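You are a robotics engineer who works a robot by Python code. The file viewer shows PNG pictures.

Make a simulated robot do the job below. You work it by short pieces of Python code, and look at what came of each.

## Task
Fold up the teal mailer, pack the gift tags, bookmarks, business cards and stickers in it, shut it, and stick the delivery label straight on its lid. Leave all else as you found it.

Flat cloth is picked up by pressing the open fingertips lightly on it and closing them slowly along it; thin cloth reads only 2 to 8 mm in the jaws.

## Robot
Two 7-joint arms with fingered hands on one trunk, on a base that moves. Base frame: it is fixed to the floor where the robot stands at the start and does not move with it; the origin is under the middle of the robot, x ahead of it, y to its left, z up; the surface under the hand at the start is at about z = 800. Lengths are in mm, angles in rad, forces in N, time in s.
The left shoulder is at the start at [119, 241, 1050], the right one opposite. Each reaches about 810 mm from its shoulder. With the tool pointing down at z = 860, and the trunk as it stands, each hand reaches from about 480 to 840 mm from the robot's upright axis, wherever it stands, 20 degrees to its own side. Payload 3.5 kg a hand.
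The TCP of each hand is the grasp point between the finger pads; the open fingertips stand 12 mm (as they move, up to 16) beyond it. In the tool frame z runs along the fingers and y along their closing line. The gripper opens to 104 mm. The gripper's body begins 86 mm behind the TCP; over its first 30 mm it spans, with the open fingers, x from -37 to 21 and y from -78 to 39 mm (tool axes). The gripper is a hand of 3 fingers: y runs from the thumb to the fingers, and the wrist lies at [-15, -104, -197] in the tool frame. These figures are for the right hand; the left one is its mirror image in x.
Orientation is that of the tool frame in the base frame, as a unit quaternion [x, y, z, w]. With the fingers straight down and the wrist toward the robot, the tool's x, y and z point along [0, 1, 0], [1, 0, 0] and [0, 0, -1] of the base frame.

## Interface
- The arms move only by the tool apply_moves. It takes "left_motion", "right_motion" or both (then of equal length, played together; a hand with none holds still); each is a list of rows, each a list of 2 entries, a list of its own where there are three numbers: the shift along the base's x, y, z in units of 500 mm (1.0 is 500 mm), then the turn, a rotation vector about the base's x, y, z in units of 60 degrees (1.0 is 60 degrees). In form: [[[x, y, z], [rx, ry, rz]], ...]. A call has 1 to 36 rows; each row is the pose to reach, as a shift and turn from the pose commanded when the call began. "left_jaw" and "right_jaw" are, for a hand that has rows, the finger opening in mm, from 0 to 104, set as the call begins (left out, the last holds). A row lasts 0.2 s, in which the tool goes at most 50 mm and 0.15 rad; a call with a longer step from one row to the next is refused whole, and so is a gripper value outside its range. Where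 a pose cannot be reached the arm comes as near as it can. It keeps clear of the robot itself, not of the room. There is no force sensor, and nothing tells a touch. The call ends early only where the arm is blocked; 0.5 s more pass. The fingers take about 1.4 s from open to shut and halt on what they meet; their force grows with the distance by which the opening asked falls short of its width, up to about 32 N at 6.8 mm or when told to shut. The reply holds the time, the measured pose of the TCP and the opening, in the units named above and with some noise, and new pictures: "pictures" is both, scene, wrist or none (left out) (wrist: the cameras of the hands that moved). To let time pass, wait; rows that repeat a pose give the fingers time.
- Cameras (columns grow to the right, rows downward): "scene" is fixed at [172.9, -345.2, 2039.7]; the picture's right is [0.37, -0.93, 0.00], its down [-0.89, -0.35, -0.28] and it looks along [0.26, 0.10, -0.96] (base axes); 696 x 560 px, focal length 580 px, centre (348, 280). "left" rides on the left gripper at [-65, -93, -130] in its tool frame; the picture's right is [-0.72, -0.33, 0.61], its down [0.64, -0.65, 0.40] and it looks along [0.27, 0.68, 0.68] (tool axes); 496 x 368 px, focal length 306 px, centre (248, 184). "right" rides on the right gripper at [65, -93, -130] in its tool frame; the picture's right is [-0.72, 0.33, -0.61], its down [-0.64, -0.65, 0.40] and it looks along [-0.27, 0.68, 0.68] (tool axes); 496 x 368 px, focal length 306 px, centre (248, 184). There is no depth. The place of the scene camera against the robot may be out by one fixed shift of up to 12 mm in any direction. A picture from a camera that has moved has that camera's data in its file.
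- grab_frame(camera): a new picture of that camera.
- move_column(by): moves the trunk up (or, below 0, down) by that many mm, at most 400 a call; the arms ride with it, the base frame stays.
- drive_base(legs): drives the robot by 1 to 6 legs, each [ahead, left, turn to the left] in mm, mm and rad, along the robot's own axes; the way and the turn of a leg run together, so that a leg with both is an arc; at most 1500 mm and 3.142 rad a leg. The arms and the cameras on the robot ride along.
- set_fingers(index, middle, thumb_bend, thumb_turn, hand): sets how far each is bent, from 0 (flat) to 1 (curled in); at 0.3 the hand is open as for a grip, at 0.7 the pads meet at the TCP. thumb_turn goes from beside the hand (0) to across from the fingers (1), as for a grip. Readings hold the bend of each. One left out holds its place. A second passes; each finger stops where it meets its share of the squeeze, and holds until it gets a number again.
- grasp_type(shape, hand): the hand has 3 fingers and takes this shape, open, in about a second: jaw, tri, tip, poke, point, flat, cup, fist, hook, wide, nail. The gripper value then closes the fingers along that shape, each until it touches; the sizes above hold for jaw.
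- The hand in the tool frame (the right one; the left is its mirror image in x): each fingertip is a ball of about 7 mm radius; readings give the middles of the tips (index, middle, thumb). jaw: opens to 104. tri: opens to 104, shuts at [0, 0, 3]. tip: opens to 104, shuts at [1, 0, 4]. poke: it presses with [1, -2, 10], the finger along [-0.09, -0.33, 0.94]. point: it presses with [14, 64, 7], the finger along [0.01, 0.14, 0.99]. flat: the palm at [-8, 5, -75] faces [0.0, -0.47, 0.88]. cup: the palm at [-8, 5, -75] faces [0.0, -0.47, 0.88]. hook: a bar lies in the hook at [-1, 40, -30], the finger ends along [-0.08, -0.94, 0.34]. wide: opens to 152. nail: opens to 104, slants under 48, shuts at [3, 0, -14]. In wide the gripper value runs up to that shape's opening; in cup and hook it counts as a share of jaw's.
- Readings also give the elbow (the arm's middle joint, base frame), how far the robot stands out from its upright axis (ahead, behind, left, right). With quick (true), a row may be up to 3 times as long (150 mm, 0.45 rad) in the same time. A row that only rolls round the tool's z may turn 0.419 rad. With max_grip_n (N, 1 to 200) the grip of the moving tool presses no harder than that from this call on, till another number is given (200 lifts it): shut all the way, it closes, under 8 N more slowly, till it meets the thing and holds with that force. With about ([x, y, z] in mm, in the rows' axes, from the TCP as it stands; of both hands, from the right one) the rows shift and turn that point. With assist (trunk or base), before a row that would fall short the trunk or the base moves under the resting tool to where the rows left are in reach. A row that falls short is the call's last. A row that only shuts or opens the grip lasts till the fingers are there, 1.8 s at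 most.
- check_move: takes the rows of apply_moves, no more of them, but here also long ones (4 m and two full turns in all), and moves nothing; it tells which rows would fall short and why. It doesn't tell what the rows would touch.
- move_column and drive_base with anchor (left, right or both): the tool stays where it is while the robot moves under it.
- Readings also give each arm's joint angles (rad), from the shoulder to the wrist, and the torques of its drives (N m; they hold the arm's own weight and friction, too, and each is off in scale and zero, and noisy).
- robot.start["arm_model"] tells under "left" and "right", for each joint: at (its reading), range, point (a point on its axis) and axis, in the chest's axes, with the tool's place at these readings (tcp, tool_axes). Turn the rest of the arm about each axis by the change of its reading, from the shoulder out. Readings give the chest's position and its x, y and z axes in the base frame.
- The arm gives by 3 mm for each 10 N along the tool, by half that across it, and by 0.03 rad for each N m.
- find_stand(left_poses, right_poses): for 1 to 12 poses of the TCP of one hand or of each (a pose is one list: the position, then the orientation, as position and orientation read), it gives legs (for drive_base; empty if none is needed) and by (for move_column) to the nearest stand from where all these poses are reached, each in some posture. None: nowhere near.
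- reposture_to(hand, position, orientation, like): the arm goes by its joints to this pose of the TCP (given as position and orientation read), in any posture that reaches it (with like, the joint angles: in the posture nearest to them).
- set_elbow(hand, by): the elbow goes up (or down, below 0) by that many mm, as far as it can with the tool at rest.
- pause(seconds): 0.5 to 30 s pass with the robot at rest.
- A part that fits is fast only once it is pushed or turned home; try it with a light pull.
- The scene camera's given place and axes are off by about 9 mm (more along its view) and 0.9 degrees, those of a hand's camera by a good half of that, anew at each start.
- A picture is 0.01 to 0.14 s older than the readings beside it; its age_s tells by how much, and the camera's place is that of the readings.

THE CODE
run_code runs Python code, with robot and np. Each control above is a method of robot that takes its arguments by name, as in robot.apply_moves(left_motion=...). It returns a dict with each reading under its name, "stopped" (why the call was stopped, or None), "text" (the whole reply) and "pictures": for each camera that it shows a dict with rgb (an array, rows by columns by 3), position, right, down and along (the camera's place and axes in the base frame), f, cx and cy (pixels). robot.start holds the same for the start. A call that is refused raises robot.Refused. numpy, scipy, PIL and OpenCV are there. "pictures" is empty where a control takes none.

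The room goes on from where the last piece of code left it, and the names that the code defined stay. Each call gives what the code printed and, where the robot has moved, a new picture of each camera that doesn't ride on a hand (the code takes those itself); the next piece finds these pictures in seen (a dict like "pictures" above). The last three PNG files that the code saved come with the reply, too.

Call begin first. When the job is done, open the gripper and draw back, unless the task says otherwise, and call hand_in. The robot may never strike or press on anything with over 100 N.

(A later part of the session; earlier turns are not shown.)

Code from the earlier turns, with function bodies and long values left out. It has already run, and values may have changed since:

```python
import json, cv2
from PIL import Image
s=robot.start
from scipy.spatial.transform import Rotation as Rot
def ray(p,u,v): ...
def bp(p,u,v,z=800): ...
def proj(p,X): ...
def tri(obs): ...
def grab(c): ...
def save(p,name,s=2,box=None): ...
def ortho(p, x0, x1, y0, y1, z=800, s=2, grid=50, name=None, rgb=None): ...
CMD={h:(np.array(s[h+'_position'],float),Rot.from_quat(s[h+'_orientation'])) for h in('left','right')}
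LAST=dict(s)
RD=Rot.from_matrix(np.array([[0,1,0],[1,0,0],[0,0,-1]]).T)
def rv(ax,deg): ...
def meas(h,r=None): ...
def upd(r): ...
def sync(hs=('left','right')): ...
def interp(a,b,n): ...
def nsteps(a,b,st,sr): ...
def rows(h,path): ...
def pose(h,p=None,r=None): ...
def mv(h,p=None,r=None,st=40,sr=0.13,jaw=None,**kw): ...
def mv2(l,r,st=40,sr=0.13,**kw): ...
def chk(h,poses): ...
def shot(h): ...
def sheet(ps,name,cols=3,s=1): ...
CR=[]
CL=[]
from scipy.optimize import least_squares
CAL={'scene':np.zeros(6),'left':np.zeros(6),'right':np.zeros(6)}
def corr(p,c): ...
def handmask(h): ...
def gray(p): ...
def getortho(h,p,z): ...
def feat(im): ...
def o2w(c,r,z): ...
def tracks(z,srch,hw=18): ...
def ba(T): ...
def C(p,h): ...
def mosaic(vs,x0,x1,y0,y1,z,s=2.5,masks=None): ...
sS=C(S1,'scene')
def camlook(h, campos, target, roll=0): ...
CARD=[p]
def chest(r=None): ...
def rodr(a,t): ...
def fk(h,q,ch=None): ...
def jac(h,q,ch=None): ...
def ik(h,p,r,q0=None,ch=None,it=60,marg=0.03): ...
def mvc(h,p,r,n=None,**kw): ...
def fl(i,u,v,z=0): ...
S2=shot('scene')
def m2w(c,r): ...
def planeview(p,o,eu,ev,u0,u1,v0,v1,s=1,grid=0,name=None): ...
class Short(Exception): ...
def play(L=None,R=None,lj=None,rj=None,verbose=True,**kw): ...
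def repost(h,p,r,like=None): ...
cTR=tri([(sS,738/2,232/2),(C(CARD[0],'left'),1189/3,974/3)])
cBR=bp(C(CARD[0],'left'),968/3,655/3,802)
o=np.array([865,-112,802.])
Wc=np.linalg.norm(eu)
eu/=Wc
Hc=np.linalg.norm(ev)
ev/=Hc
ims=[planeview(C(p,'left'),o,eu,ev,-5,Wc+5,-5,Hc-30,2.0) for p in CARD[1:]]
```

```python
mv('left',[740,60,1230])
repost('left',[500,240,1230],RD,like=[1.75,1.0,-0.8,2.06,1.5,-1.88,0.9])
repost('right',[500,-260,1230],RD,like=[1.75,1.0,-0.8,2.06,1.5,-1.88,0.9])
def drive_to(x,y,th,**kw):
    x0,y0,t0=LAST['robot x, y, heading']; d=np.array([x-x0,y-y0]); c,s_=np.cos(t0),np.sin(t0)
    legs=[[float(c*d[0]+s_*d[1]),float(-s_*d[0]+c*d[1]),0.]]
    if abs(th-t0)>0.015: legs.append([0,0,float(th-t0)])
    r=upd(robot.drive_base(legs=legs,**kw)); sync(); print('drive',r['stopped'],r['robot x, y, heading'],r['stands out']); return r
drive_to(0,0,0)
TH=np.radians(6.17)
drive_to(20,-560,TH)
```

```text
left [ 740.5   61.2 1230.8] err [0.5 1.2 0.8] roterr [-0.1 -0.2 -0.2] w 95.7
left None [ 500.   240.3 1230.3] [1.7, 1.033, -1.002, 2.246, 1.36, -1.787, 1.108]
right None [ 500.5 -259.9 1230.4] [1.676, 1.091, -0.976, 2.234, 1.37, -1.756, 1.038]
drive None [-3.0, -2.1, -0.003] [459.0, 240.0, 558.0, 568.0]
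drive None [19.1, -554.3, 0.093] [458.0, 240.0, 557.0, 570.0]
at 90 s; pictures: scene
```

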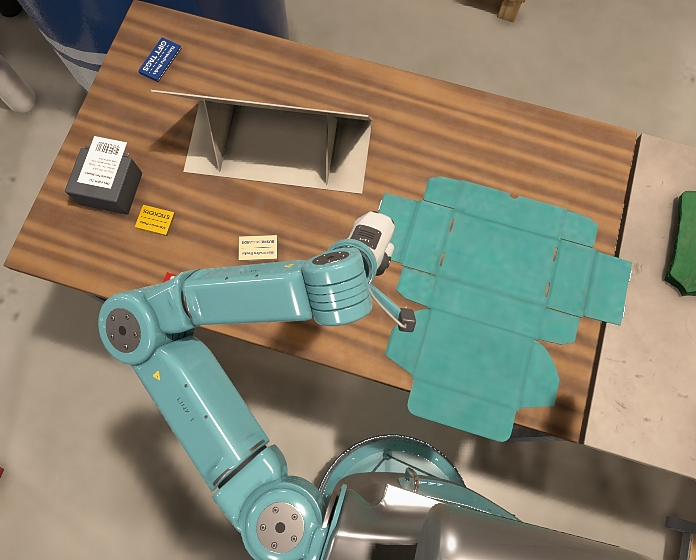

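```python
r=upd(robot.move_column(by=-170)); sync(); print(r['chest position'],r['chest axes'][0],meas('left')[0],meas('right')[0])
mvc('right',[560,-640,1000],RD)
for roll in (0,-30,-60,30):
    q=camlook('left',np.array([540,-350,1080.]),[600,-640,1020],roll)
    c=robot.check_move(left_motion=rows('left',interp(CMD['left'],q,12))); print(roll,q[0],c['text'][:150])
```

```text
[97.0, -550.4, 1103.9] [0.9705, 0.0908, -0.2236] [ 406.4 -278.4 1060.1] [ 454.6 -776.  1059.8]
right [ 559.7 -642.2  998.6] err [-0.3 -2.2 -1.4] roterr [-0.2  0.1 -0.2] w 96.1
0 [ 568.7 -507.  1014.3] every row is in reach
left fingertips at the last pose, as now bent (base frame): [[591.0, -462.0, 1045.0], [601.0, -462.0, 1032.0], [574.0, -507.0, 1
-30 [ 553.4 -511.4 1020.4] every row is in reach
left fingertips at the last pose, as now bent (base frame): [[581.0, -462.0, 1033.0], [585.0, -462.0, 1017.0], [573.0, -507.0, 1
-60 [ 543.6 -516.1 1033.5] every row is in reach
left fingertips at the last pose, as now bent (base frame): [[568.0, -463.0, 1027.0], [563.0, -466.0, 1012.0], [573.0, -507.0, 1
30 [ 585.3 -504.  1016.8] every row is in reach
left fingertips at the last pose, as now bent (base frame): [[593.0, -465.0, 1059.0], [608.0, -465.0, 1053.0], [574.0, -507.0, 1
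at 94 s; pictures: scene
```

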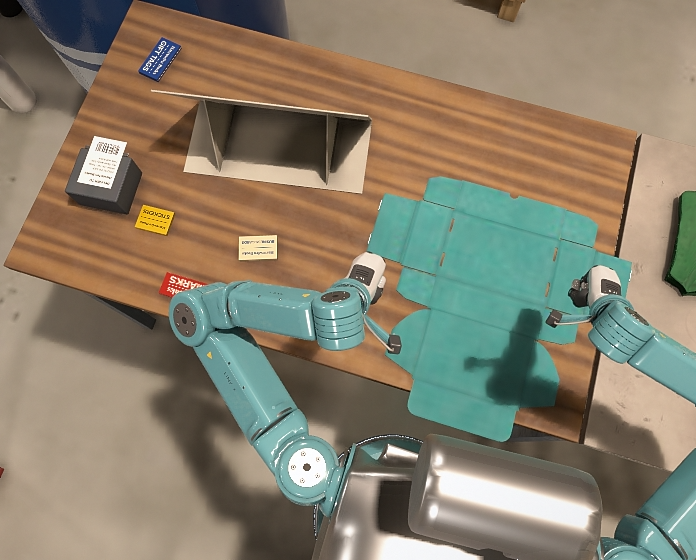

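```python
q=camlook('left',np.array([530,-340,1060.]),[680,-640,1050],-45)
mvc('left',*q)
HS={}
def rec(n):
    p=shot('left'); p['rt']=meas('right'); p['tips']=LAST['right_fingertips']; p['bend']=LAST['right_bend']; HS[n]=p; print(n,p['tips'],p['bend'],LAST['right_grip_width'])
def jaw(h,w,n=1,**kw):
    path=[CMD[h]]*n
    return play(L=path,lj=w,verbose=False,**kw) if h=='left' else play(R=path,rj=w,verbose=False,**kw)
for sh in('point','poke','flat','hook'):
    upd(robot.grasp_type(shape=sh,hand='right')); rec(sh)
upd(robot.grasp_type(shape='nail',hand='right')); jaw('right',40); rec('nail40'); jaw('right',0); rec('nail0')
upd(robot.grasp_type(shape='jaw',hand='right')); rec('jaw104'); jaw('right',40); rec('jaw40'); jaw('right',0); rec('jaw0')
ims=[]
for n,p in HS.items():
    t,r=p['rt']; im=planeview(C(p,'left'),t,-r.apply([0,1,0]),-r.apply([0,0,1]),-130,130,-30,230,2,20); cv2.putText(im,n,(300,500),0,1,(255,255,255),2); ims.append(im)
sheet(ims,'a.png',3)
```

```text
left [ 588.6 -496.7 1028.6] err [-0.6  2.1  1.1] roterr [-0.  -0.3 -0. ] w 95.7
point [[14.5, 67.2, -2.2], [-9.9, -8.9, -52.2], [18.3, 33.7, -26.0]] [0.25, 0.96, 0.98, 0.59] 0.0
poke [[2.0, 3.9, 4.5], [-9.0, -3.0, -42.0], [10.8, 0.5, -38.4]] [0.7, 0.9, 1.0, 0.94] 0.0
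flat [[10.3, 92.4, -20.6], [-11.5, 102.1, -14.7], [44.6, 54.1, -46.2]] [0.04, 0.04, 0.34, 0.18] 96.2
hook [[9.0, 35.5, -15.0], [-10.5, 39.7, -7.2], [49.2, 50.0, -44.3]] [0.57, 0.48, 0.74, 0.11] 39.9
nail40 [[0.9, 25.8, -14.1], [-8.7, -4.5, -47.8], [0.9, -25.9, -16.2]] [0.66, 0.93, 0.43, 1.0] 40.5
nail0 [[4.3, 4.5, -12.7], [-8.8, -3.8, -47.2], [2.3, -6.8, -13.7]] [0.76, 0.93, 0.52, 1.0] 0.0
jaw104 [[5.0, 53.0, 5.0], [-11.1, 50.8, 4.4], [-0.1, -55.8, 2.6]] [0.33, 0.36, 0.32, 0.99] 95.8
jaw40 [[5.3, 26.2, 4.2], [-10.9, 26.8, 4.6], [0.5, -26.5, 3.3]] [0.55, 0.55, 0.55, 1.0] 39.6
jaw0 [[7.8, 3.1, 3.0], [-11.3, 0.9, 2.2], [-1.1, -2.7, 2.0]] [0.71, 0.72, 0.7, 1.0] 0.0
at 112 s; pictures: scene, a.png
```

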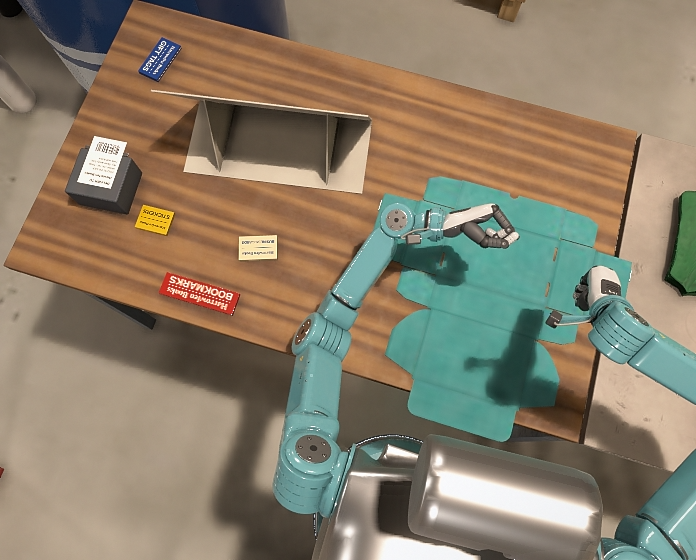

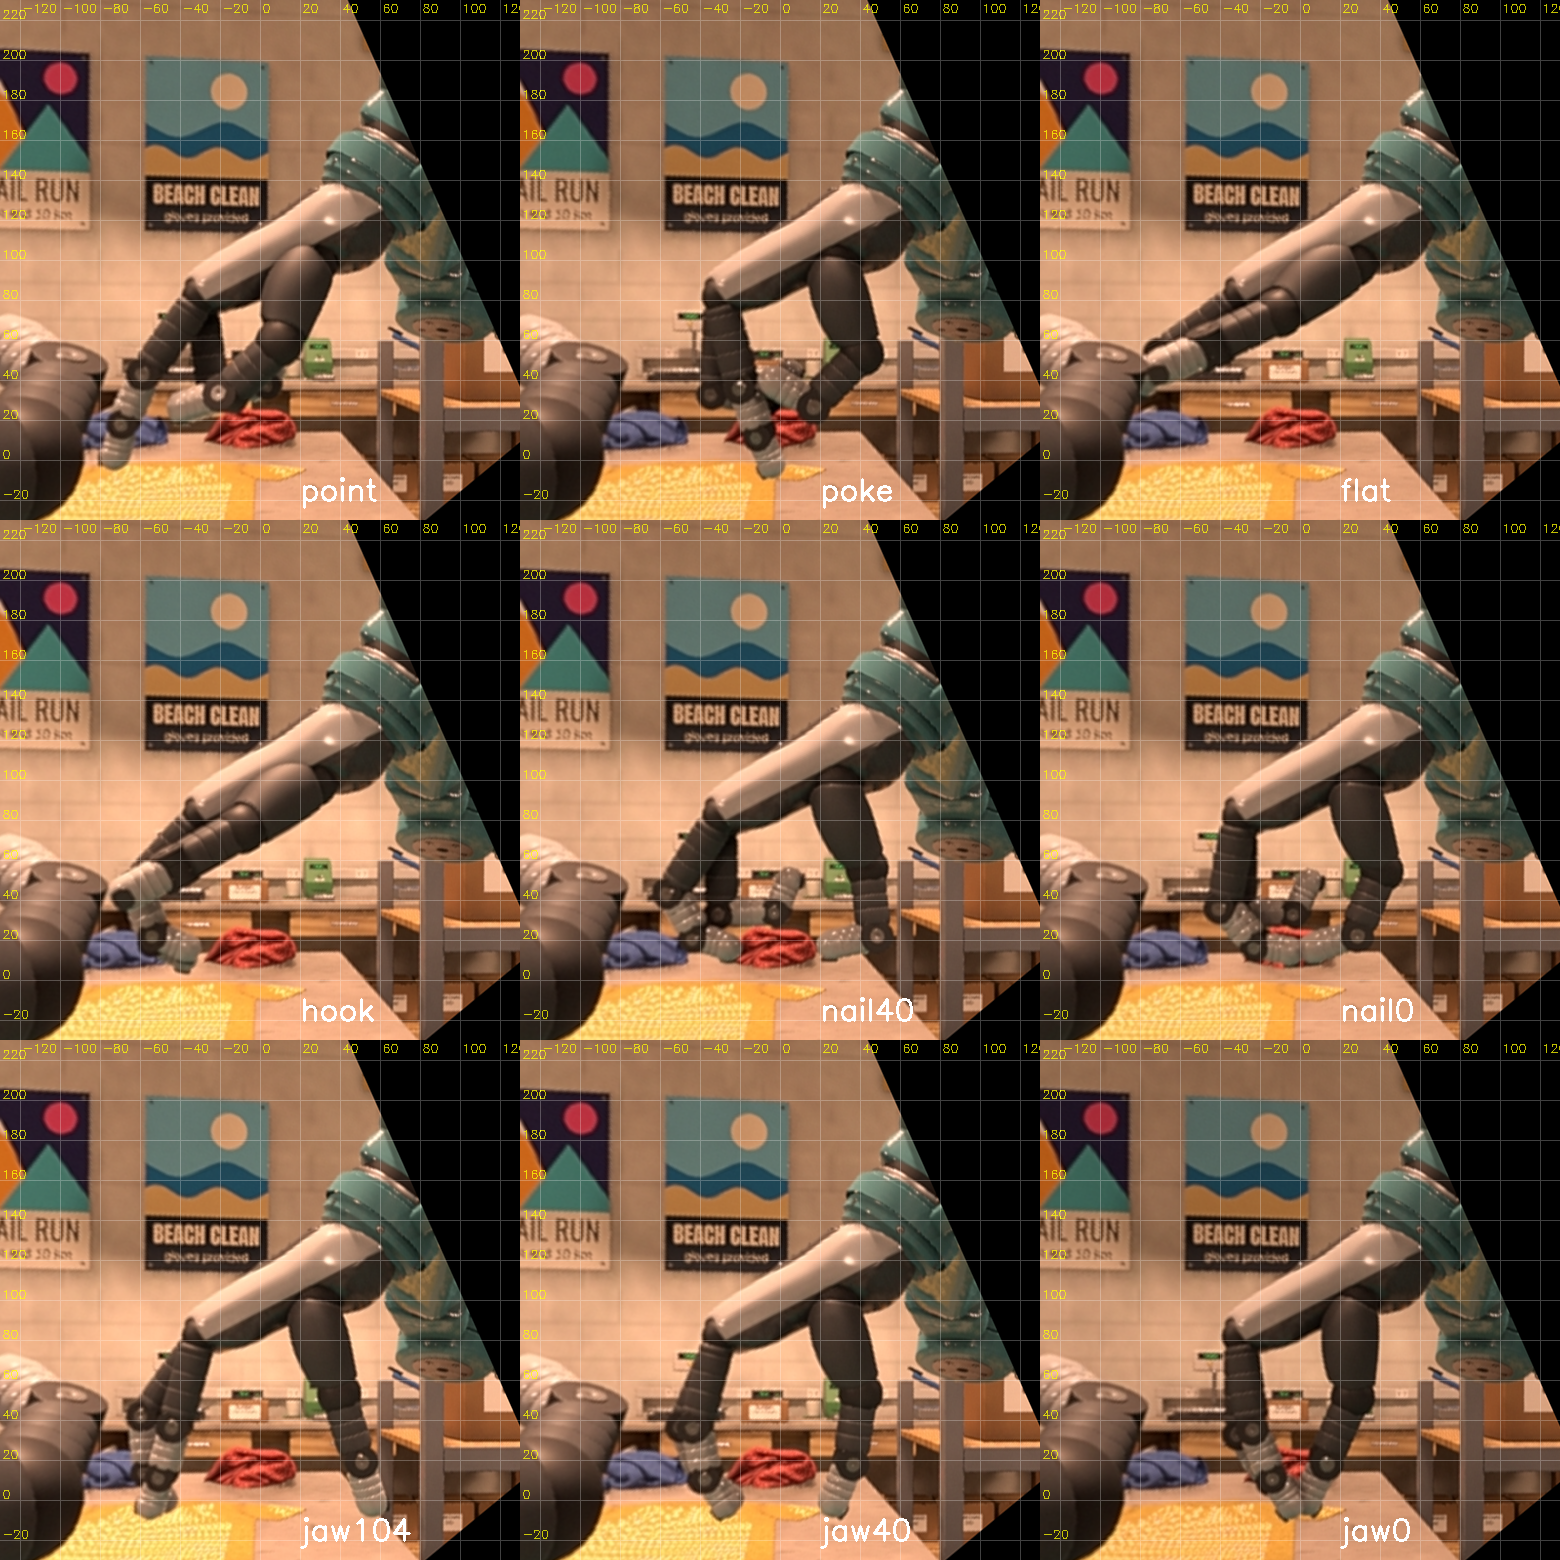

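```python
upd(robot.grasp_type(shape='fist',hand='right'))
mvc('right',[450,-780,1080],RD)
CL2=[];CR2=[]
for cp,tg,roll in(([520,-400,1120],[640,-430,800],0),([560,-380,1120],[620,-400,800],-60),([560,-420,1100],[660,-350,800],-100),([480,-300,1080],[640,-460,800],-30),([420,-450,1050],[660,-420,800],10),([480,-520,1100],[650,-480,800],40),([600,-500,1150],[600,-480,800],-20),([450,-380,1020],[600,-330,800],-20)):
    q=camlook('left',np.array(cp,float),tg,roll)
    if q[0][2]<880: print('low');continue
    if mvc('left',*q,verbose=False): robot.pause(seconds=0.5);CL2.append(shot('left'))
mvc('left',[450,-280,1080],RD)
for cp,tg,roll in(([520,-640,1120],[640,-620,800],0),([560,-660,1120],[640,-650,800],60),([580,-620,1100],[700,-690,800],100),([500,-740,1080],[660,-580,800],30),([420,-600,1050],[660,-620,800],-10),([500,-520,1100],[660,-560,800],-40),([600,-560,1150],[600,-560,800],20),([450,-660,1020],[620,-690,800],20)):
    q=camlook('right',np.array(cp,float),tg,roll)
    if q[0][2]<880: print('low');continue
    if mvc('right',*q,verbose=False): robot.pause(seconds=0.5);CR2.append(shot('right'))
mvc('right',[450,-780,1080],RD)
sheet(CL2+CR2,'a.png',4,0.9)
```

```text
right [ 450.8 -782.4 1081.5] err [ 0.8 -2.4  1.5] roterr [-0.1 -0.1  0. ] w 0.0
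low
left [ 451.2 -281.1 1075.3] err [ 1.2 -1.1 -4.7] roterr [ 0.2  0.1 -0.3] w 95.7
low
right [ 448.6 -780.7 1076.4] err [-1.4 -0.7 -3.6] roterr [ 0.2 -0.1  0.2] w 0.0
at 156 s; pictures: scene, a.png
```

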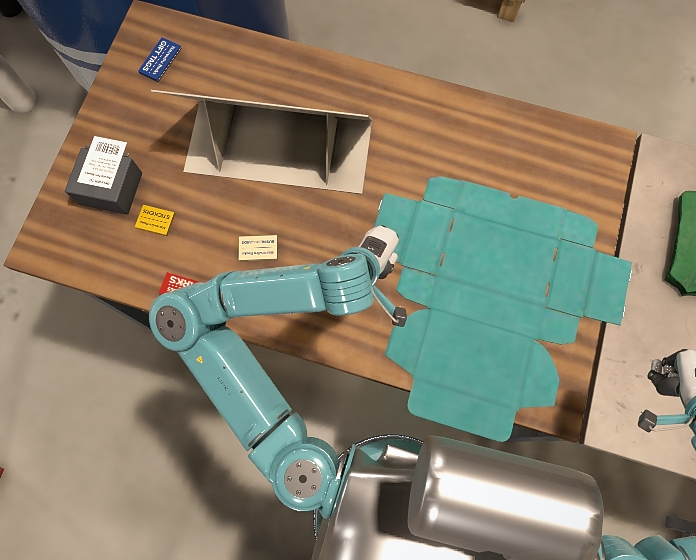

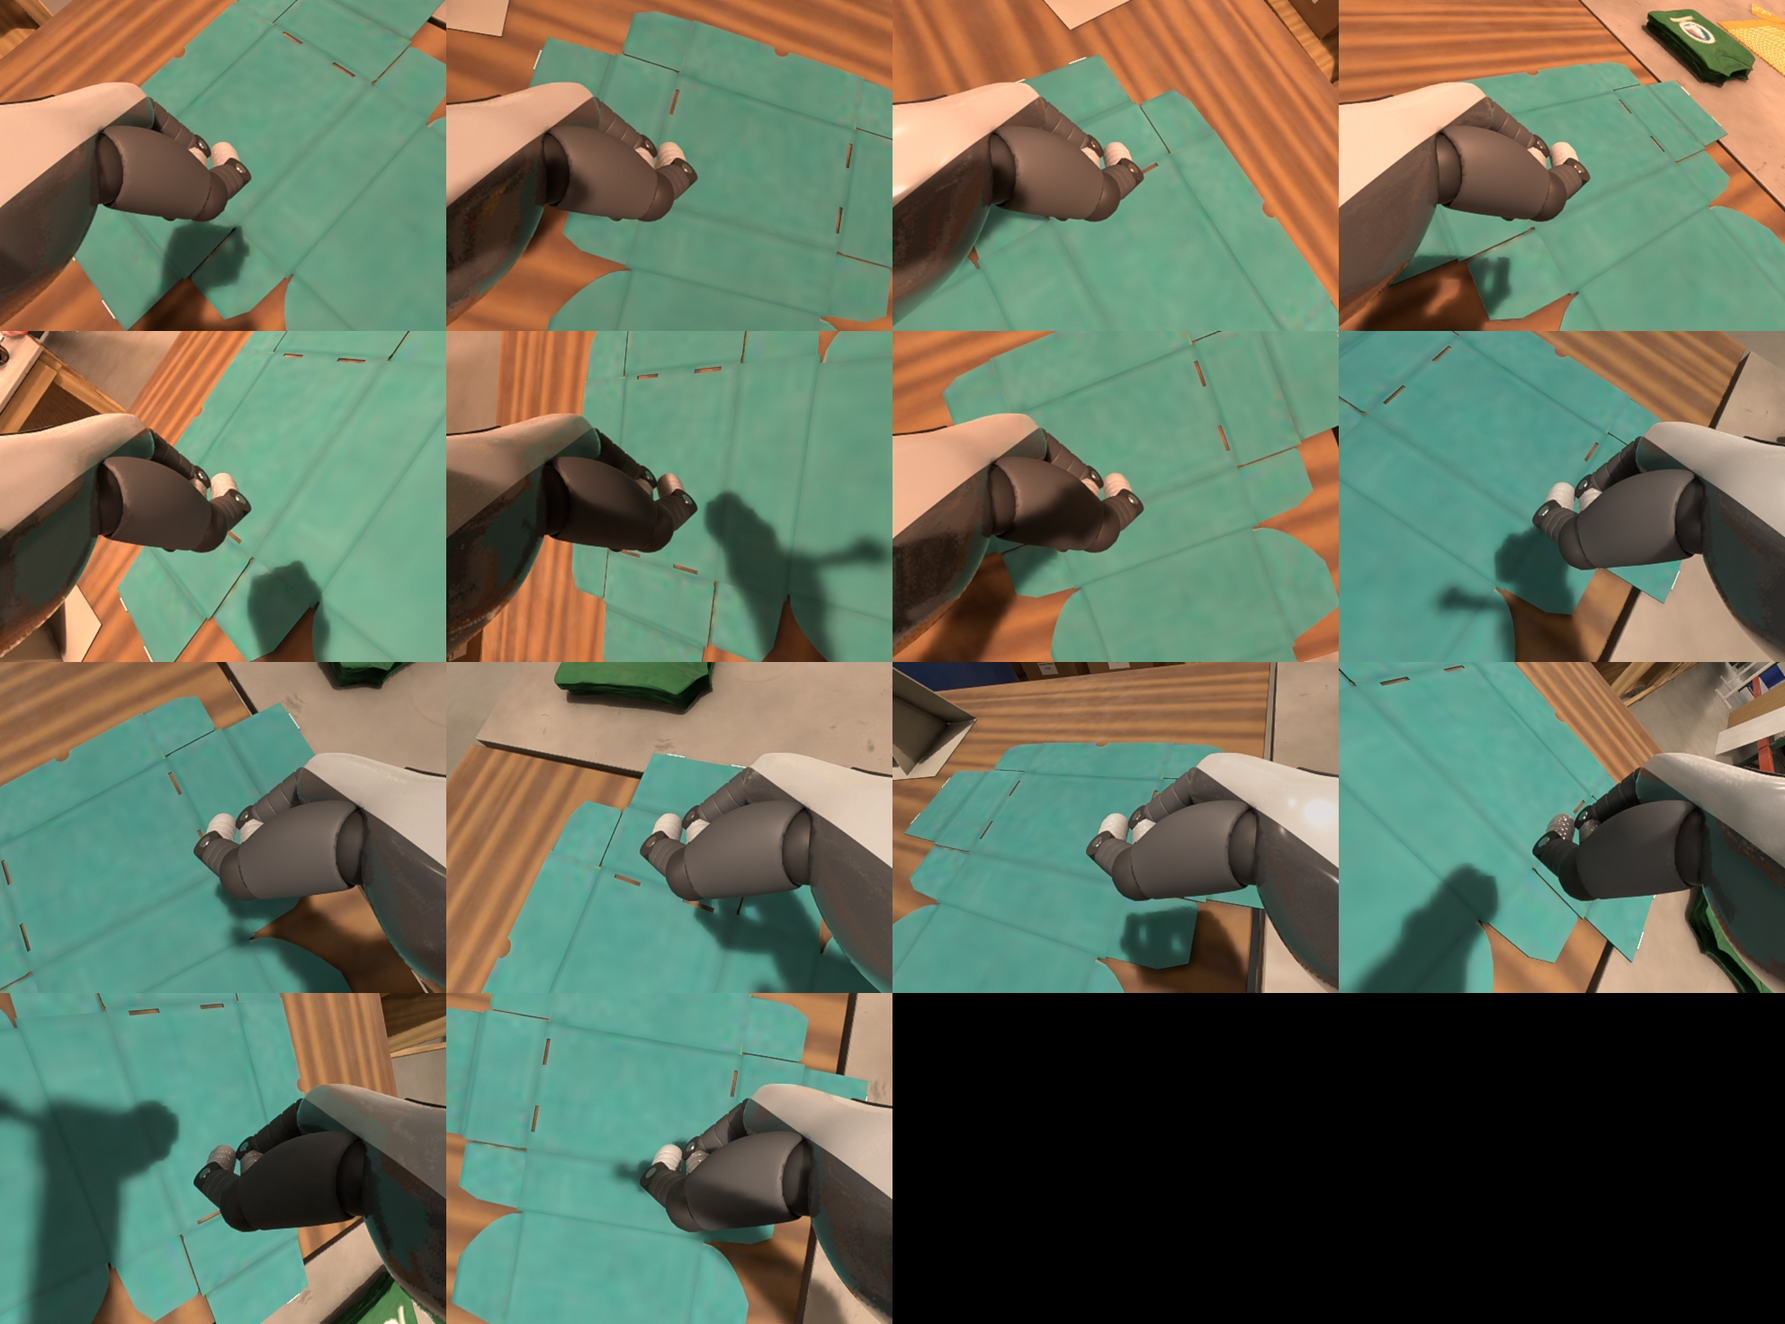

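```python
views=[('scene',S2)]+[('right',p) for p in CR]+[('left',p) for p in CL]+[('left',p) for p in CL2]+[('right',p) for p in CR2]
N1=1+len(CR)+len(CL)
def tracks2(z=801,srch=12,hw=16):
    O=[getortho(h,p,z) for h,p in views]
    F=[feat(o[0]) for o in O]; g=F[0]
    sc=corr(S2,CAL['scene'])
    resp=sum(cv2.cornerMinEigenVal(np.ascontiguousarray(g[...,k]),11,5) for k in range(3))
    m=np.zeros((800,1450),np.uint8); m[190:790,770:1400]=1
    m2=np.zeros_like(m); m2[480:770,300:680]=1
    pts=[]
    for mm,n in((m,60),(m2,20)):
        rs=resp*mm
        for _ in range(n):
            r,c=np.unravel_index(rs.argmax(),rs.shape); pts.append((r,c)); cv2.circle(rs,(int(c),int(r)),16,0,-1)
    T=[]
    for r,c in pts:
        if r<hw+srch or c<hw+srch or r>800-hw-srch-1 or c>1450-hw-srch-1: continue
        t=g[r-hw:r+hw+1,c-hw:c+hw+1]
        tr=[(0,*proj(sc,o2w(c,r,z)))]
        for i in range(1,len(views)):
            if not O[i][1][r,c]: continue
            sub=F[i][r-hw-srch:r+hw+srch+1,c-hw-srch:c+hw+srch+1]
            n=np.nan_to_num(cv2.matchTemplate(sub,t,cv2.TM_CCOEFF_NORMED)); a,b=np.unravel_index(n.argmax(),n.shape)
            if n[a,b]<0.8 or a in(0,2*srch) or b in(0,2*srch): continue
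            Hs=np.array([[n[a-1,b]-2*n[a,b]+n[a+1,b],(n[a+1,b+1]+n[a-1,b-1]-n[a+1,b-1]-n[a-1,b+1])/4],[0,n[a,b-1]-2*n[a,b]+n[a,b+1]]]);Hs[1,0]=Hs[0,1]
            if np.linalg.eigvalsh(-Hs)[0]<0.003: continue
            da,db=-np.linalg.solve(Hs,[(n[a+1,b]-n[a-1,b])/2,(n[a,b+1]-n[a,b-1])/2])
            rr,cc=r+a-srch,c+b-srch
            if not O[i][1][rr-hw:rr+hw+1,cc-hw:cc+hw+1].all(): continue
            h,p=views[i]; tr.append((i,*proj(corr(p,CAL[h]),o2w(cc+db,rr+da,z))))
        if len(tr)>=4: T.append((o2w(c,r,z),tr))
    return T
def ba2(T,drift):
    hs=['scene','left','right']
    x0=np.concatenate([np.concatenate([CAL[h] for h in hs]),np.zeros(3),np.concatenate([t[0] for t in T])])
    ob={}
    for j,t in enumerate(T):
        for i,u,v in t[1]: ob.setdefault(i,[]).append((j,u,v))
    ob={i:np.array(o) for i,o in ob.items()}
    pl=np.array([(t[0][1]<-190 and t[0][1]>-720 and t[0][0]>345) for t in T])
    def res(x):
        X=x[21:].reshape(-1,3); out=[]
        X2=Rot.from_rotvec([0,0,x[20]]).apply(X-[650,-500,0])+[650+x[18],-500+x[19],0]
        for i,o in ob.items():
            h,p=views[i];k=hs.index(h); out.append((proj(corr(p,x[6*k:6*k+6]),(X2 if i>=N1 else X)[o[:,0].astype(int)])-o[:,1:]).ravel()/0.5)
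        pr=np.concatenate([x[0:3]/0.012,x[3:6]/10,x[6:9]/0.008,x[9:12]/4,x[12:15]/0.008,x[15:18]/4,x[18:21]/np.array([5,5,.01])/drift,(X[pl,2]-X[pl,2].mean())/0.7])
        return np.concatenate(out+[pr])
    sc=np.concatenate([[0.01]*3+[5]*3]*3+[[5,5,.01]]+[[5]*(3*len(T))])
    r=least_squares(res,x0,loss='soft_l1',x_scale=sc,max_nfev=30)
    for k,h in enumerate(hs): CAL[h]=r.x[6*k:6*k+6]
    X=r.x[21:].reshape(-1,3)
    print('median res',np.median(np.abs(r.fun))*0.5,len(T),len(r.fun),'drift',r.x[18:20],np.degrees(r.x[20]),'z',X[pl,2].mean(),X[pl,2].std())
    print({h:(np.degrees(c[:3]).round(2).tolist(),c[3:].round(1).tolist()) for h,c in CAL.items()})
    return X
T=tracks2();X=ba2(T,1);T=tracks2();X=ba2(T,1)
p=HS['jaw0'];t,r=p['rt'];planeview(C(p,'left'),t,-r.apply([0,1,0]),-r.apply([0,0,1]),-100,100,-30,120,4,10,'a.png')
```

```text
median res 0.2377482123865775 46 781 drift [0.2 0.6] 0.1822283538390391 z 801.5284774234054 0.29110096131160157
{'scene': ([-0.17, -0.35, -1.5], [-3.6, 19.4, -2.4]), 'left': ([-0.79, 0.2, 0.15], [-1.3, 4.5, -5.2]), 'right': ([0.02, 0.6, -0.07], [-0.5, 1.5, 1.7])}
median res 0.23836893283422408 47 793 drift [0.3 0.5] 0.20332736864696743 z 801.5132758763364 0.30572700325140173
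{'scene': ([-0.13, -0.34, -1.5], [-3.9, 20.3, -2.0]), 'left': ([-0.8, 0.2, 0.13], [-1.3, 4.4, -5.1]), 'right': ([-0.03, 0.58, -0.07], [-0.5, 1.1, 1.9])}
at 156 s; pictures: a.png
```

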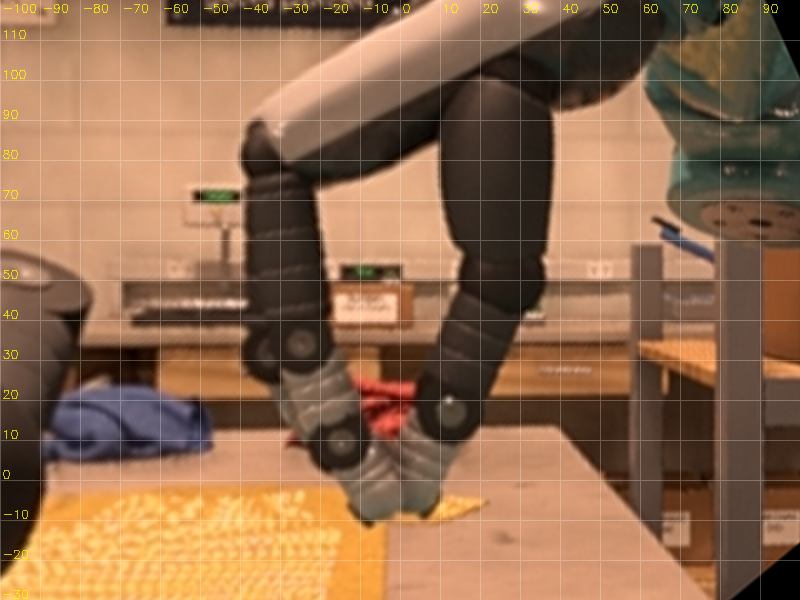

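```python
RW=rv('z',6.17); OW=np.array([318.8,-539.6,800.])
def W(u,v=None,w=None):
    a=np.array(u if v is None else [u,v,w],float); return RW.apply(a)+OW
def iW(p): return RW.inv().apply(np.array(p,float)-OW)
def mir(poly): return [(x,-y) for x,y in poly]
def mirx(poly): return [(-x,y) for x,y in poly]
earP=[(84,123),(156,123),(154,172),(140,198),(86,198)]
wingP=[(-160,116),(-163,132),(-176,152),(-198,169),(-227,184),(-283,184),(-308,116)]
outP=[(81,126),(81,204),(-81,204),(-81,126)];spP=[(78,204),(78,210),(-78,210),(-78,204)];inP=[(78,210),(74,286),(-74,286),(-78,210)]
# name: parent, hinge point, outward direction, polygon
PAN={'base':(None,None,None,[(81,124),(81,-124),(-81,-124),(-81,124)]),
'front':('base',(81,0),(1,0),[(81,123),(158,123),(158,-123),(81,-123)]),
'back':('base',(-81,0),(-1,0),[(-81,123),(-158,123),(-158,-123),(-81,-123)]),
'eFL':('front',(0,123),(0,1),earP),'eFR':('front',(0,-123),(0,-1),mir(earP)),
'eBL':('back',(0,123),(0,1),mirx(earP)),'eBR':('back',(0,-123),(0,-1),mir(mirx(earP))),
'lid':('back',(-158,0),(-1,0),[(-158,116),(-315,116),(-315,-116),(-158,-116)]),
'tuck':('lid',(-315,0),(-1,0),[(-315,110),(-370,110),(-381,105),(-386,94),(-386,-94),(-381,-105),(-370,-110),(-315,-110)]),
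'wL':('lid',(0,116),(0,1),wingP),'wR':('lid',(0,-116),(0,-1),mir(wingP)),
'oL':('base',(0,126),(0,1),outP),'sL':('oL',(0,204),(0,1),spP),'iL':('sL',(0,210),(0,1),inP),
'oR':('base',(0,-126),(0,-1),mir(outP)),'sR':('oR',(0,-204),(0,-1),mir(spP)),'iR':('sR',(0,-210),(0,-1),mir(inP))}
BOX=dict(u=340,v=0,th=0,w=0.75,rx=0,ry=0)
def panelT(B):
    Tm={}
    R0=(RW*rv('z',B['th'])*rv('x',B.get('rx',0)+1e-9)*rv('y',B.get('ry',0)+1e-9)).as_matrix(); Tm['base']=(R0,W(B['u'],B['v'],B.get('w',0.75)))
    for n,(par,hp,d,poly) in PAN.items():
        if par is None: continue
        Rp,tp=Tm[par]; ax=np.array([d[1],-d[0],0.]); Ri=rodr(ax,np.radians(B.get(n,0))); hp=np.array([*hp,0.])
        Tm[n]=(Rp@Ri,tp+Rp@(hp-Ri@hp))
    return Tm
def bpt(B,n,x,y,z=0):
    Rm,t=panelT(B)[n]; return Rm@np.array([x,y,z],float)+t
def polys(B):
    Tm=panelT(B); return {n:np.array([[x,y,0] for x,y in PAN[n][3]])@Tm[n][0].T+Tm[n][1] for n in PAN}
def two(a,b,l1,l2,side):
    d=b-a;L=min(np.linalg.norm(d),l1+l2-1e-3);e=d/np.linalg.norm(d);x=(l1*l1-l2*l2+L*L)/(2*L);hh=np.sqrt(max(l1*l1-x*x,0))
    n=np.array(side,float);n-=e*(n@e);n/=np.linalg.norm(n);return a+e*x+n*hh
def handcaps(h,tips=None):
    sx=1 if h=='right' else -1
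    tips=np.array(LAST[h+'_fingertips'] if tips is None else tips,float)
    c=[]
    for k,x in((0,9*sx),(1,-11*sx)):
        a=np.array([x,29,-80.]);m=two(a,tips[k],48,43,[0,1,-0.2]); c+=[('f%d'%k,a,m,9),('f%dtip'%k,m,tips[k],7.5)]
    a=np.array([10*sx,-22,-90.]);m=two(a,tips[2],42,57,[0,-1,0.3]);c+=[('th',a,m,13),('thtip',m,tips[2],7.5)]
    for x in(9,-14): c.append(('palm',np.array([x*sx,24,-85.]),np.array([x*sx,-50,-118.]),14))
    c.append(('wrist',np.array([-15*sx,-62,-145.]),np.array([-15*sx,-104,-197.]),34))
    c.append(('cam',np.array([65*sx,-95,-134.]),np.array([10*sx,-85,-165.]),17))
    return c
def worldcaps(h,ps=None,tips=None,q=None):
    p,r=ps or meas(h)
    c=[(n,p+r.apply(a),p+r.apply(b),rr) for n,a,b,rr in handcaps(h,tips)]
    if q is not None:
        P=fk(h,q)[2]; c+=[('wr2',P[6],P[5],42),('fore',P[5],P[3],52),('upper',P[3],P[1],60)]
    return c
def draw(p,h,B=None,s=2,box=None,hands=(),pts=(),only=None):
    q=C(p,h); im=Image.fromarray(p['rgb']); x0,y0=0,0
    if box: im=im.crop(box); x0,y0=box[:2]
    im=np.array(im.resize((int(im.width*s),int(im.height*s)),Image.LANCZOS))
    def seg(a,b,col,t=1):
        za,zb=[(x-q['position'])@q['along'] for x in(a,b)]
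        if za<20 and zb<20: return
        if za<20: a=a+(b-a)*(20-za)/(zb-za)
        if zb<20: b=b+(a-b)*(20-zb)/(za-zb)
        A,Bb=[((proj(q,x)-[x0,y0])*s*16).astype(int) for x in(a,b)]
        cv2.line(im,tuple(map(int,A)),tuple(map(int,Bb)),col,t,cv2.LINE_AA,4)
    if B:
        for n,P in polys(B).items():
            if only and n not in only: continue
            for i in range(len(P)): seg(P[i],P[(i+1)%len(P)],(255,40,40))
    for hh in hands:
        for n,a,b,rr in worldcaps(hh): seg(a,b,(255,255,0))
    for X in pts:
        A=(proj(q,X)-[x0,y0])*s; cv2.circle(im,tuple(map(int,A)),4,(255,0,255),1)
    return im
def out(im,name='a.png'): Image.fromarray(im).save(name)
p=shot('scene'); out(draw(p,'scene',BOX,3,(300,130,696,480),hands=('left','right')))
sheet([draw(CR2[6],'right',BOX,1.7),draw(CL2[6],'left',BOX,1.7)],'b.png',2)
```

```text
at 156 s; pictures: a.png, b.png
```

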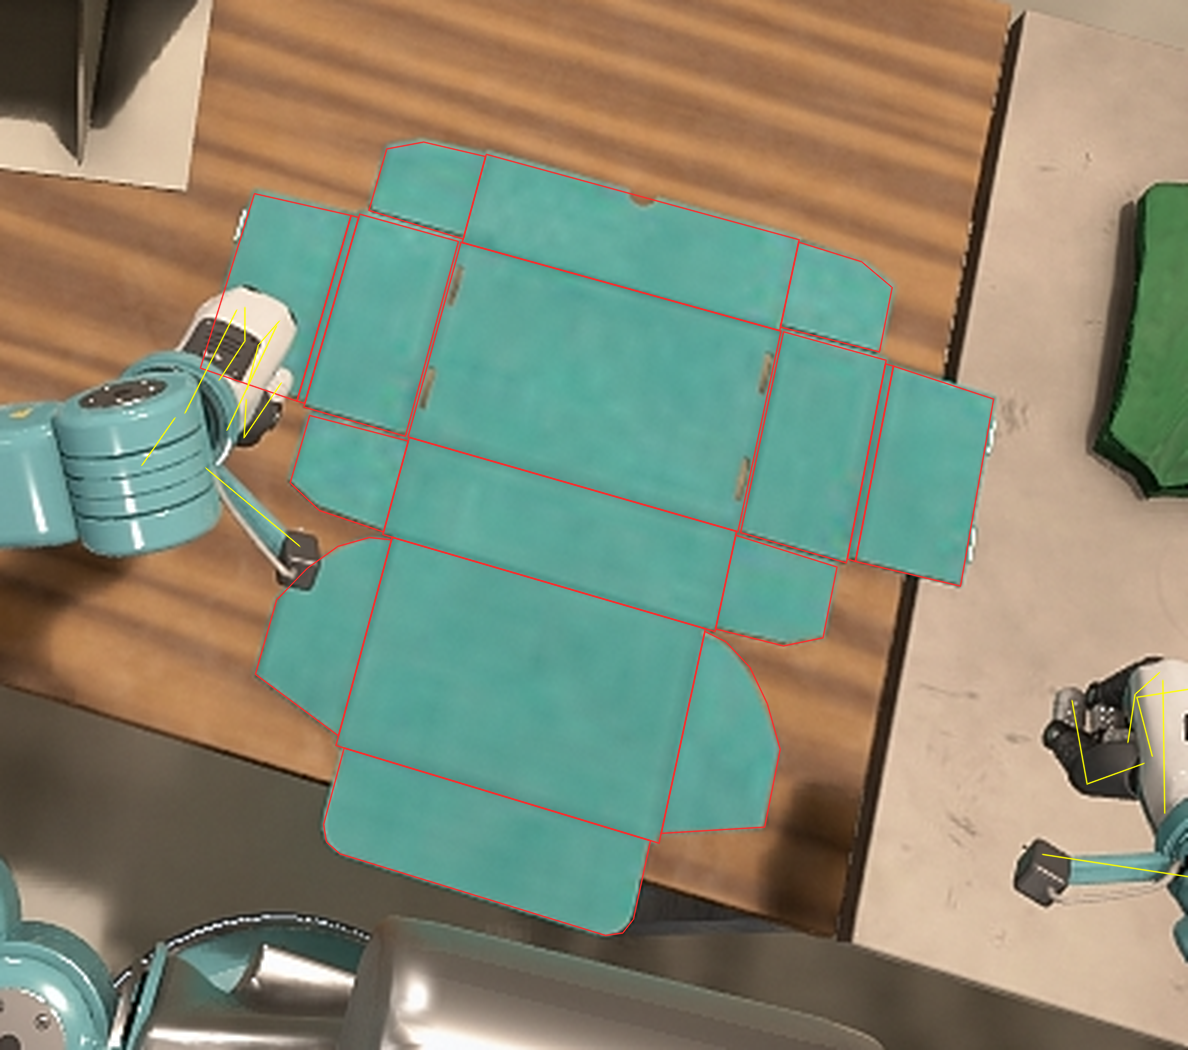

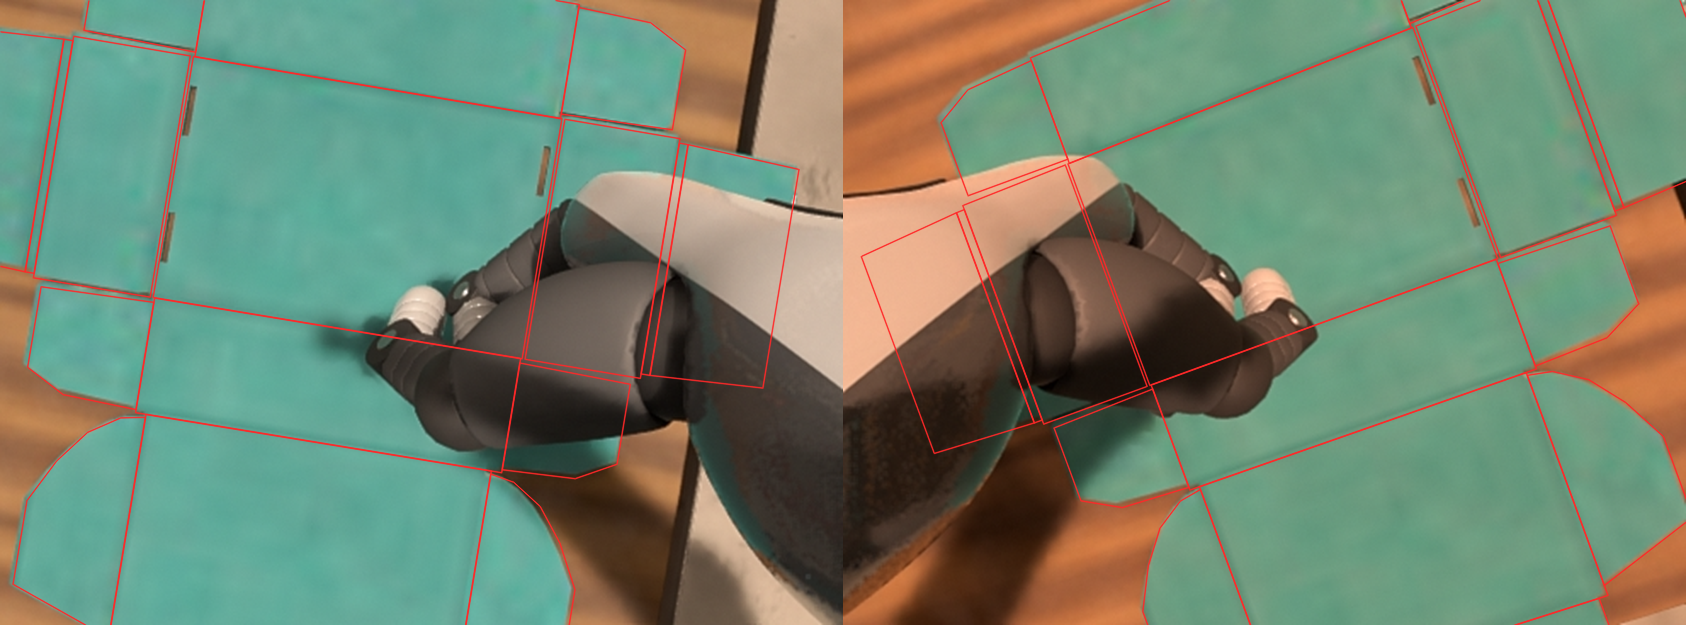

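```python
def HO(yaw=0,pitch=0,roll=0): return RW*rv('z',yaw+1e-9)*rv('y',pitch+1e-9)*rv('x',roll+1e-9)*RD
def tipsW(h):
    p,r=meas(h); return iW(p+r.apply(np.array(LAST[h+'_fingertips'])))
def wait(t=0.5): return upd(robot.pause(seconds=t))
def shape(h,sh): return upd(robot.grasp_type(shape=sh,hand=h))
def mw(h,uvw=None,r=None,**kw): return mv(h,None if uvw is None else W(uvw),r,**kw)
def mwc(h,uvw=None,r=None,**kw):
    x=mvc(h,None if uvw is None else W(uvw),r,**kw)
    if x is None: raise Short()
    return x
def st(h): 
    p,r=meas(h); print(h,'W',iW(p),'err',RW.inv().apply(p-CMD[h][0]),'tips',tipsW(h).round(1).tolist(),'w',LAST[h+'_grip_width'])
shape('right','jaw'); jaw('right',50)
mwc('right',[340,0,100],HO(30,0))
mwc('right',[340,0,25],HO(30,0)); wait(); st('right')
for w in (18,15,13,12,11,10,9,8,7):
    mw('right',[340,0,w],verbose=False); print(w,end=' '); st('right'); print('    ',LAST['right_joint torques'])
```

```text
right [ 651.8 -504.   900.5] err [-5.  -0.9  0.5] roterr [-0.4  0.2 -0.2] w 49.3
right [ 655.6 -505.2  826.6] err [-1.2 -2.1  1.6] roterr [-0.4  0.1 -0.2] w 49.3
right W [338.5  -1.8  26.6] err [-1.5 -1.8  1.6] tips [[363.4, 19.0, 21.7], [372.2, 4.7, 22.9], [310.3, -17.6, 23.7]] w 49.3
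18 right W [338.1  -2.3  20.5] err [-1.9 -2.3  2.5] tips [[363.1, 18.5, 15.6], [371.8, 4.2, 16.8], [309.9, -18.0, 17.7]] w 49.3
     [10.85, -0.47, 6.17, 2.72, -0.21, 0.56, 0.18]
15 right W [338.9  -0.5  16.7] err [-1.1 -0.5  1.7] tips [[363.9, 20.2, 11.9], [372.6, 6.0, 13.1], [310.7, -16.3, 13.8]] w 49.3
     [11.12, -0.49, 6.4, 2.36, -0.01, 0.6, 0.08]
13 right W [339.8  -0.1  14.9] err [-0.2 -0.1  1.9] tips [[363.6, 21.2, 11.1], [373.5, 6.4, 11.3], [311.6, -15.9, 12.0]] w 49.3
     [10.29, 0.48, 5.59, 2.3, -0.12, 0.33, 0.12]
12 right W [339.8  -0.1  14.7] err [-0.2 -0.1  2.7] tips [[363.5, 21.3, 11.0], [373.5, 6.5, 11.2], [311.6, -16.0, 11.7]] w 49.3
     [9.3, 0.03, 4.88, 1.66, -0.14, 0.29, 0.15]
11 right W [339.8  -0.1  14.7] err [-0.2 -0.1  3.7] tips [[364.6, 20.9, 11.1], [373.5, 6.5, 11.2], [311.6, -16.0, 11.7]] w 50.0
     [9.21, -0.28, 4.11, 1.46, 0.12, 0.05, 0.04]
10 right W [339.6  -0.5  15.2] err [-0.4 -0.5  5.2] tips [[364.7, 19.9, 11.3], [371.8, 5.8, 11.1], [311.5, -16.3, 12.0]] w 49.4
     [8.18, 0.62, 3.79, 1.09, 0.16, -0.02, 0.01]
9 right W [340.1  -0.9  15. ] err [ 0.1 -0.9  6. ] tips [[365.2, 20.0, 11.5], [373.7, 5.5, 11.0], [311.2, -17.7, 11.5]] w 50.0
     [7.61, -0.46, 3.2, 1.4, -0.05, 0.12, -0.01]
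8 right W [341.6  -0.7  13.6] err [ 1.6 -0.7  5.6] tips [[366.5, 20.3, 10.2], [375.1, 5.9, 9.6], [312.0, -17.0, 10.4]] w 50.2
     [6.98, -0.12, 2.86, 1.47, 0.24, 0.05, 0.0]
7 right W [341.4  -0.9  13.6] err [ 1.4 -0.9  6.6] tips [[366.3, 20.1, 10.1], [374.9, 5.7, 9.6], [311.8, -17.2, 10.5]] w 50.6
     [6.71, -0.52, 1.76, 1.46, 0.35, -0.26, 0.02]
at 167 s; pictures: scene
```

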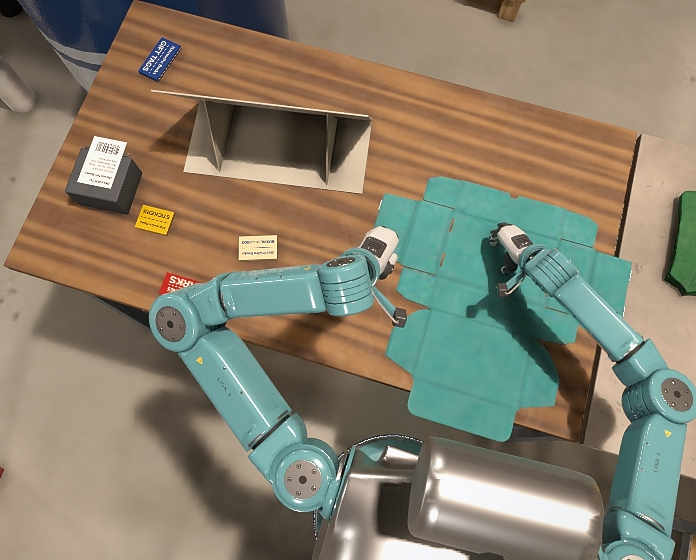

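```python
mw('right',[340,0,40],verbose=False)
mwc('right',[340,20,40],HO(80,0)); mw('right',[340,20,20],st=10); mw('right',[340,20,8],st=4); st('right')
shape('left','nail'); jaw('left',44); print(LAST['left_fingertips'],LAST['left_bend'])
upd(robot.set_fingers(index=1.0,middle=1.0,hand='left')); print(LAST['left_fingertips'],LAST['left_bend'])
def tipmove(h,k,uvw,r=None,tip=None,**kw):
    r=r or CMD[h][1]; t=np.array(LAST[h+'_fingertips'][k] if tip is None else tip,float)
    return mvc(h,W(uvw)-r.apply(t),r,**kw)
tipmove('left',2,[295,310,120],HO(-90,0))
tipmove('left',2,[295,310,30]); wait(); st('left')
def look(B=None,cams=('scene','left','right'),name='a.png',box=(330,130,690,470),**kw):
    global PIC
    PIC={c:shot(c) for c in cams}
    B=BOX if B is None else B
    ims=[draw(PIC[c],c,B,1.8,**kw) for c in cams if c!='scene']
    if ims: sheet(ims,name,len(ims))
    if 'scene' in cams: out(draw(PIC['scene'],'scene',B,2.6,box,**kw),'s.png')
look(False)
```

```text
right [ 655.9 -484.3  840.7] err [ 1.2 -1.1  0.7] roterr [0.1 0.1 0. ] w 49.9
right [ 655.4 -483.4  819.5] err [ 0.7 -0.2 -0.5] roterr [-0.2 -0.1  0.2] w 49.9
right [ 655.2 -483.1  815.3] err [0.5 0.1 7.3] roterr [ 0.1 -0.   0.2] w 49.9
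right W [340.5  20.   15.3] err [0.5 0.  7.3] tips [[340.6, 51.9, 11.7], [357.7, 49.4, 11.3], [334.7, -12.9, 12.2]] w 49.9
[[-1.2, 29.6, -14.1], [9.5, -3.9, -45.9], [-0.8, -29.5, -15.2]] [0.62, 0.93, 0.4, 1.0]
[[-5.7, -6.8, -39.0], [10.3, -7.2, -58.1], [-0.8, -29.5, -15.2]] [0.89, 1.0, 0.4, 1.0]
left [ 582.3 -226.   906.1] err [-0.4  2.9  1.3] roterr [-0.1 -0.  -0.1] w 34.3
left [ 584.7 -228.8  814.8] err [2.  0.1 0. ] roterr [-0.1  0.1  0. ] w 34.3
left W [297.4 280.5  14.8] err [ 1.6 -0.   0. ] tips [[291.8, 286.5, 72.7], [307.8, 287.7, 72.9], [296.5, 310.0, 30.0]] w 34.3
at 181 s; pictures: scene, a.png, s.png
```

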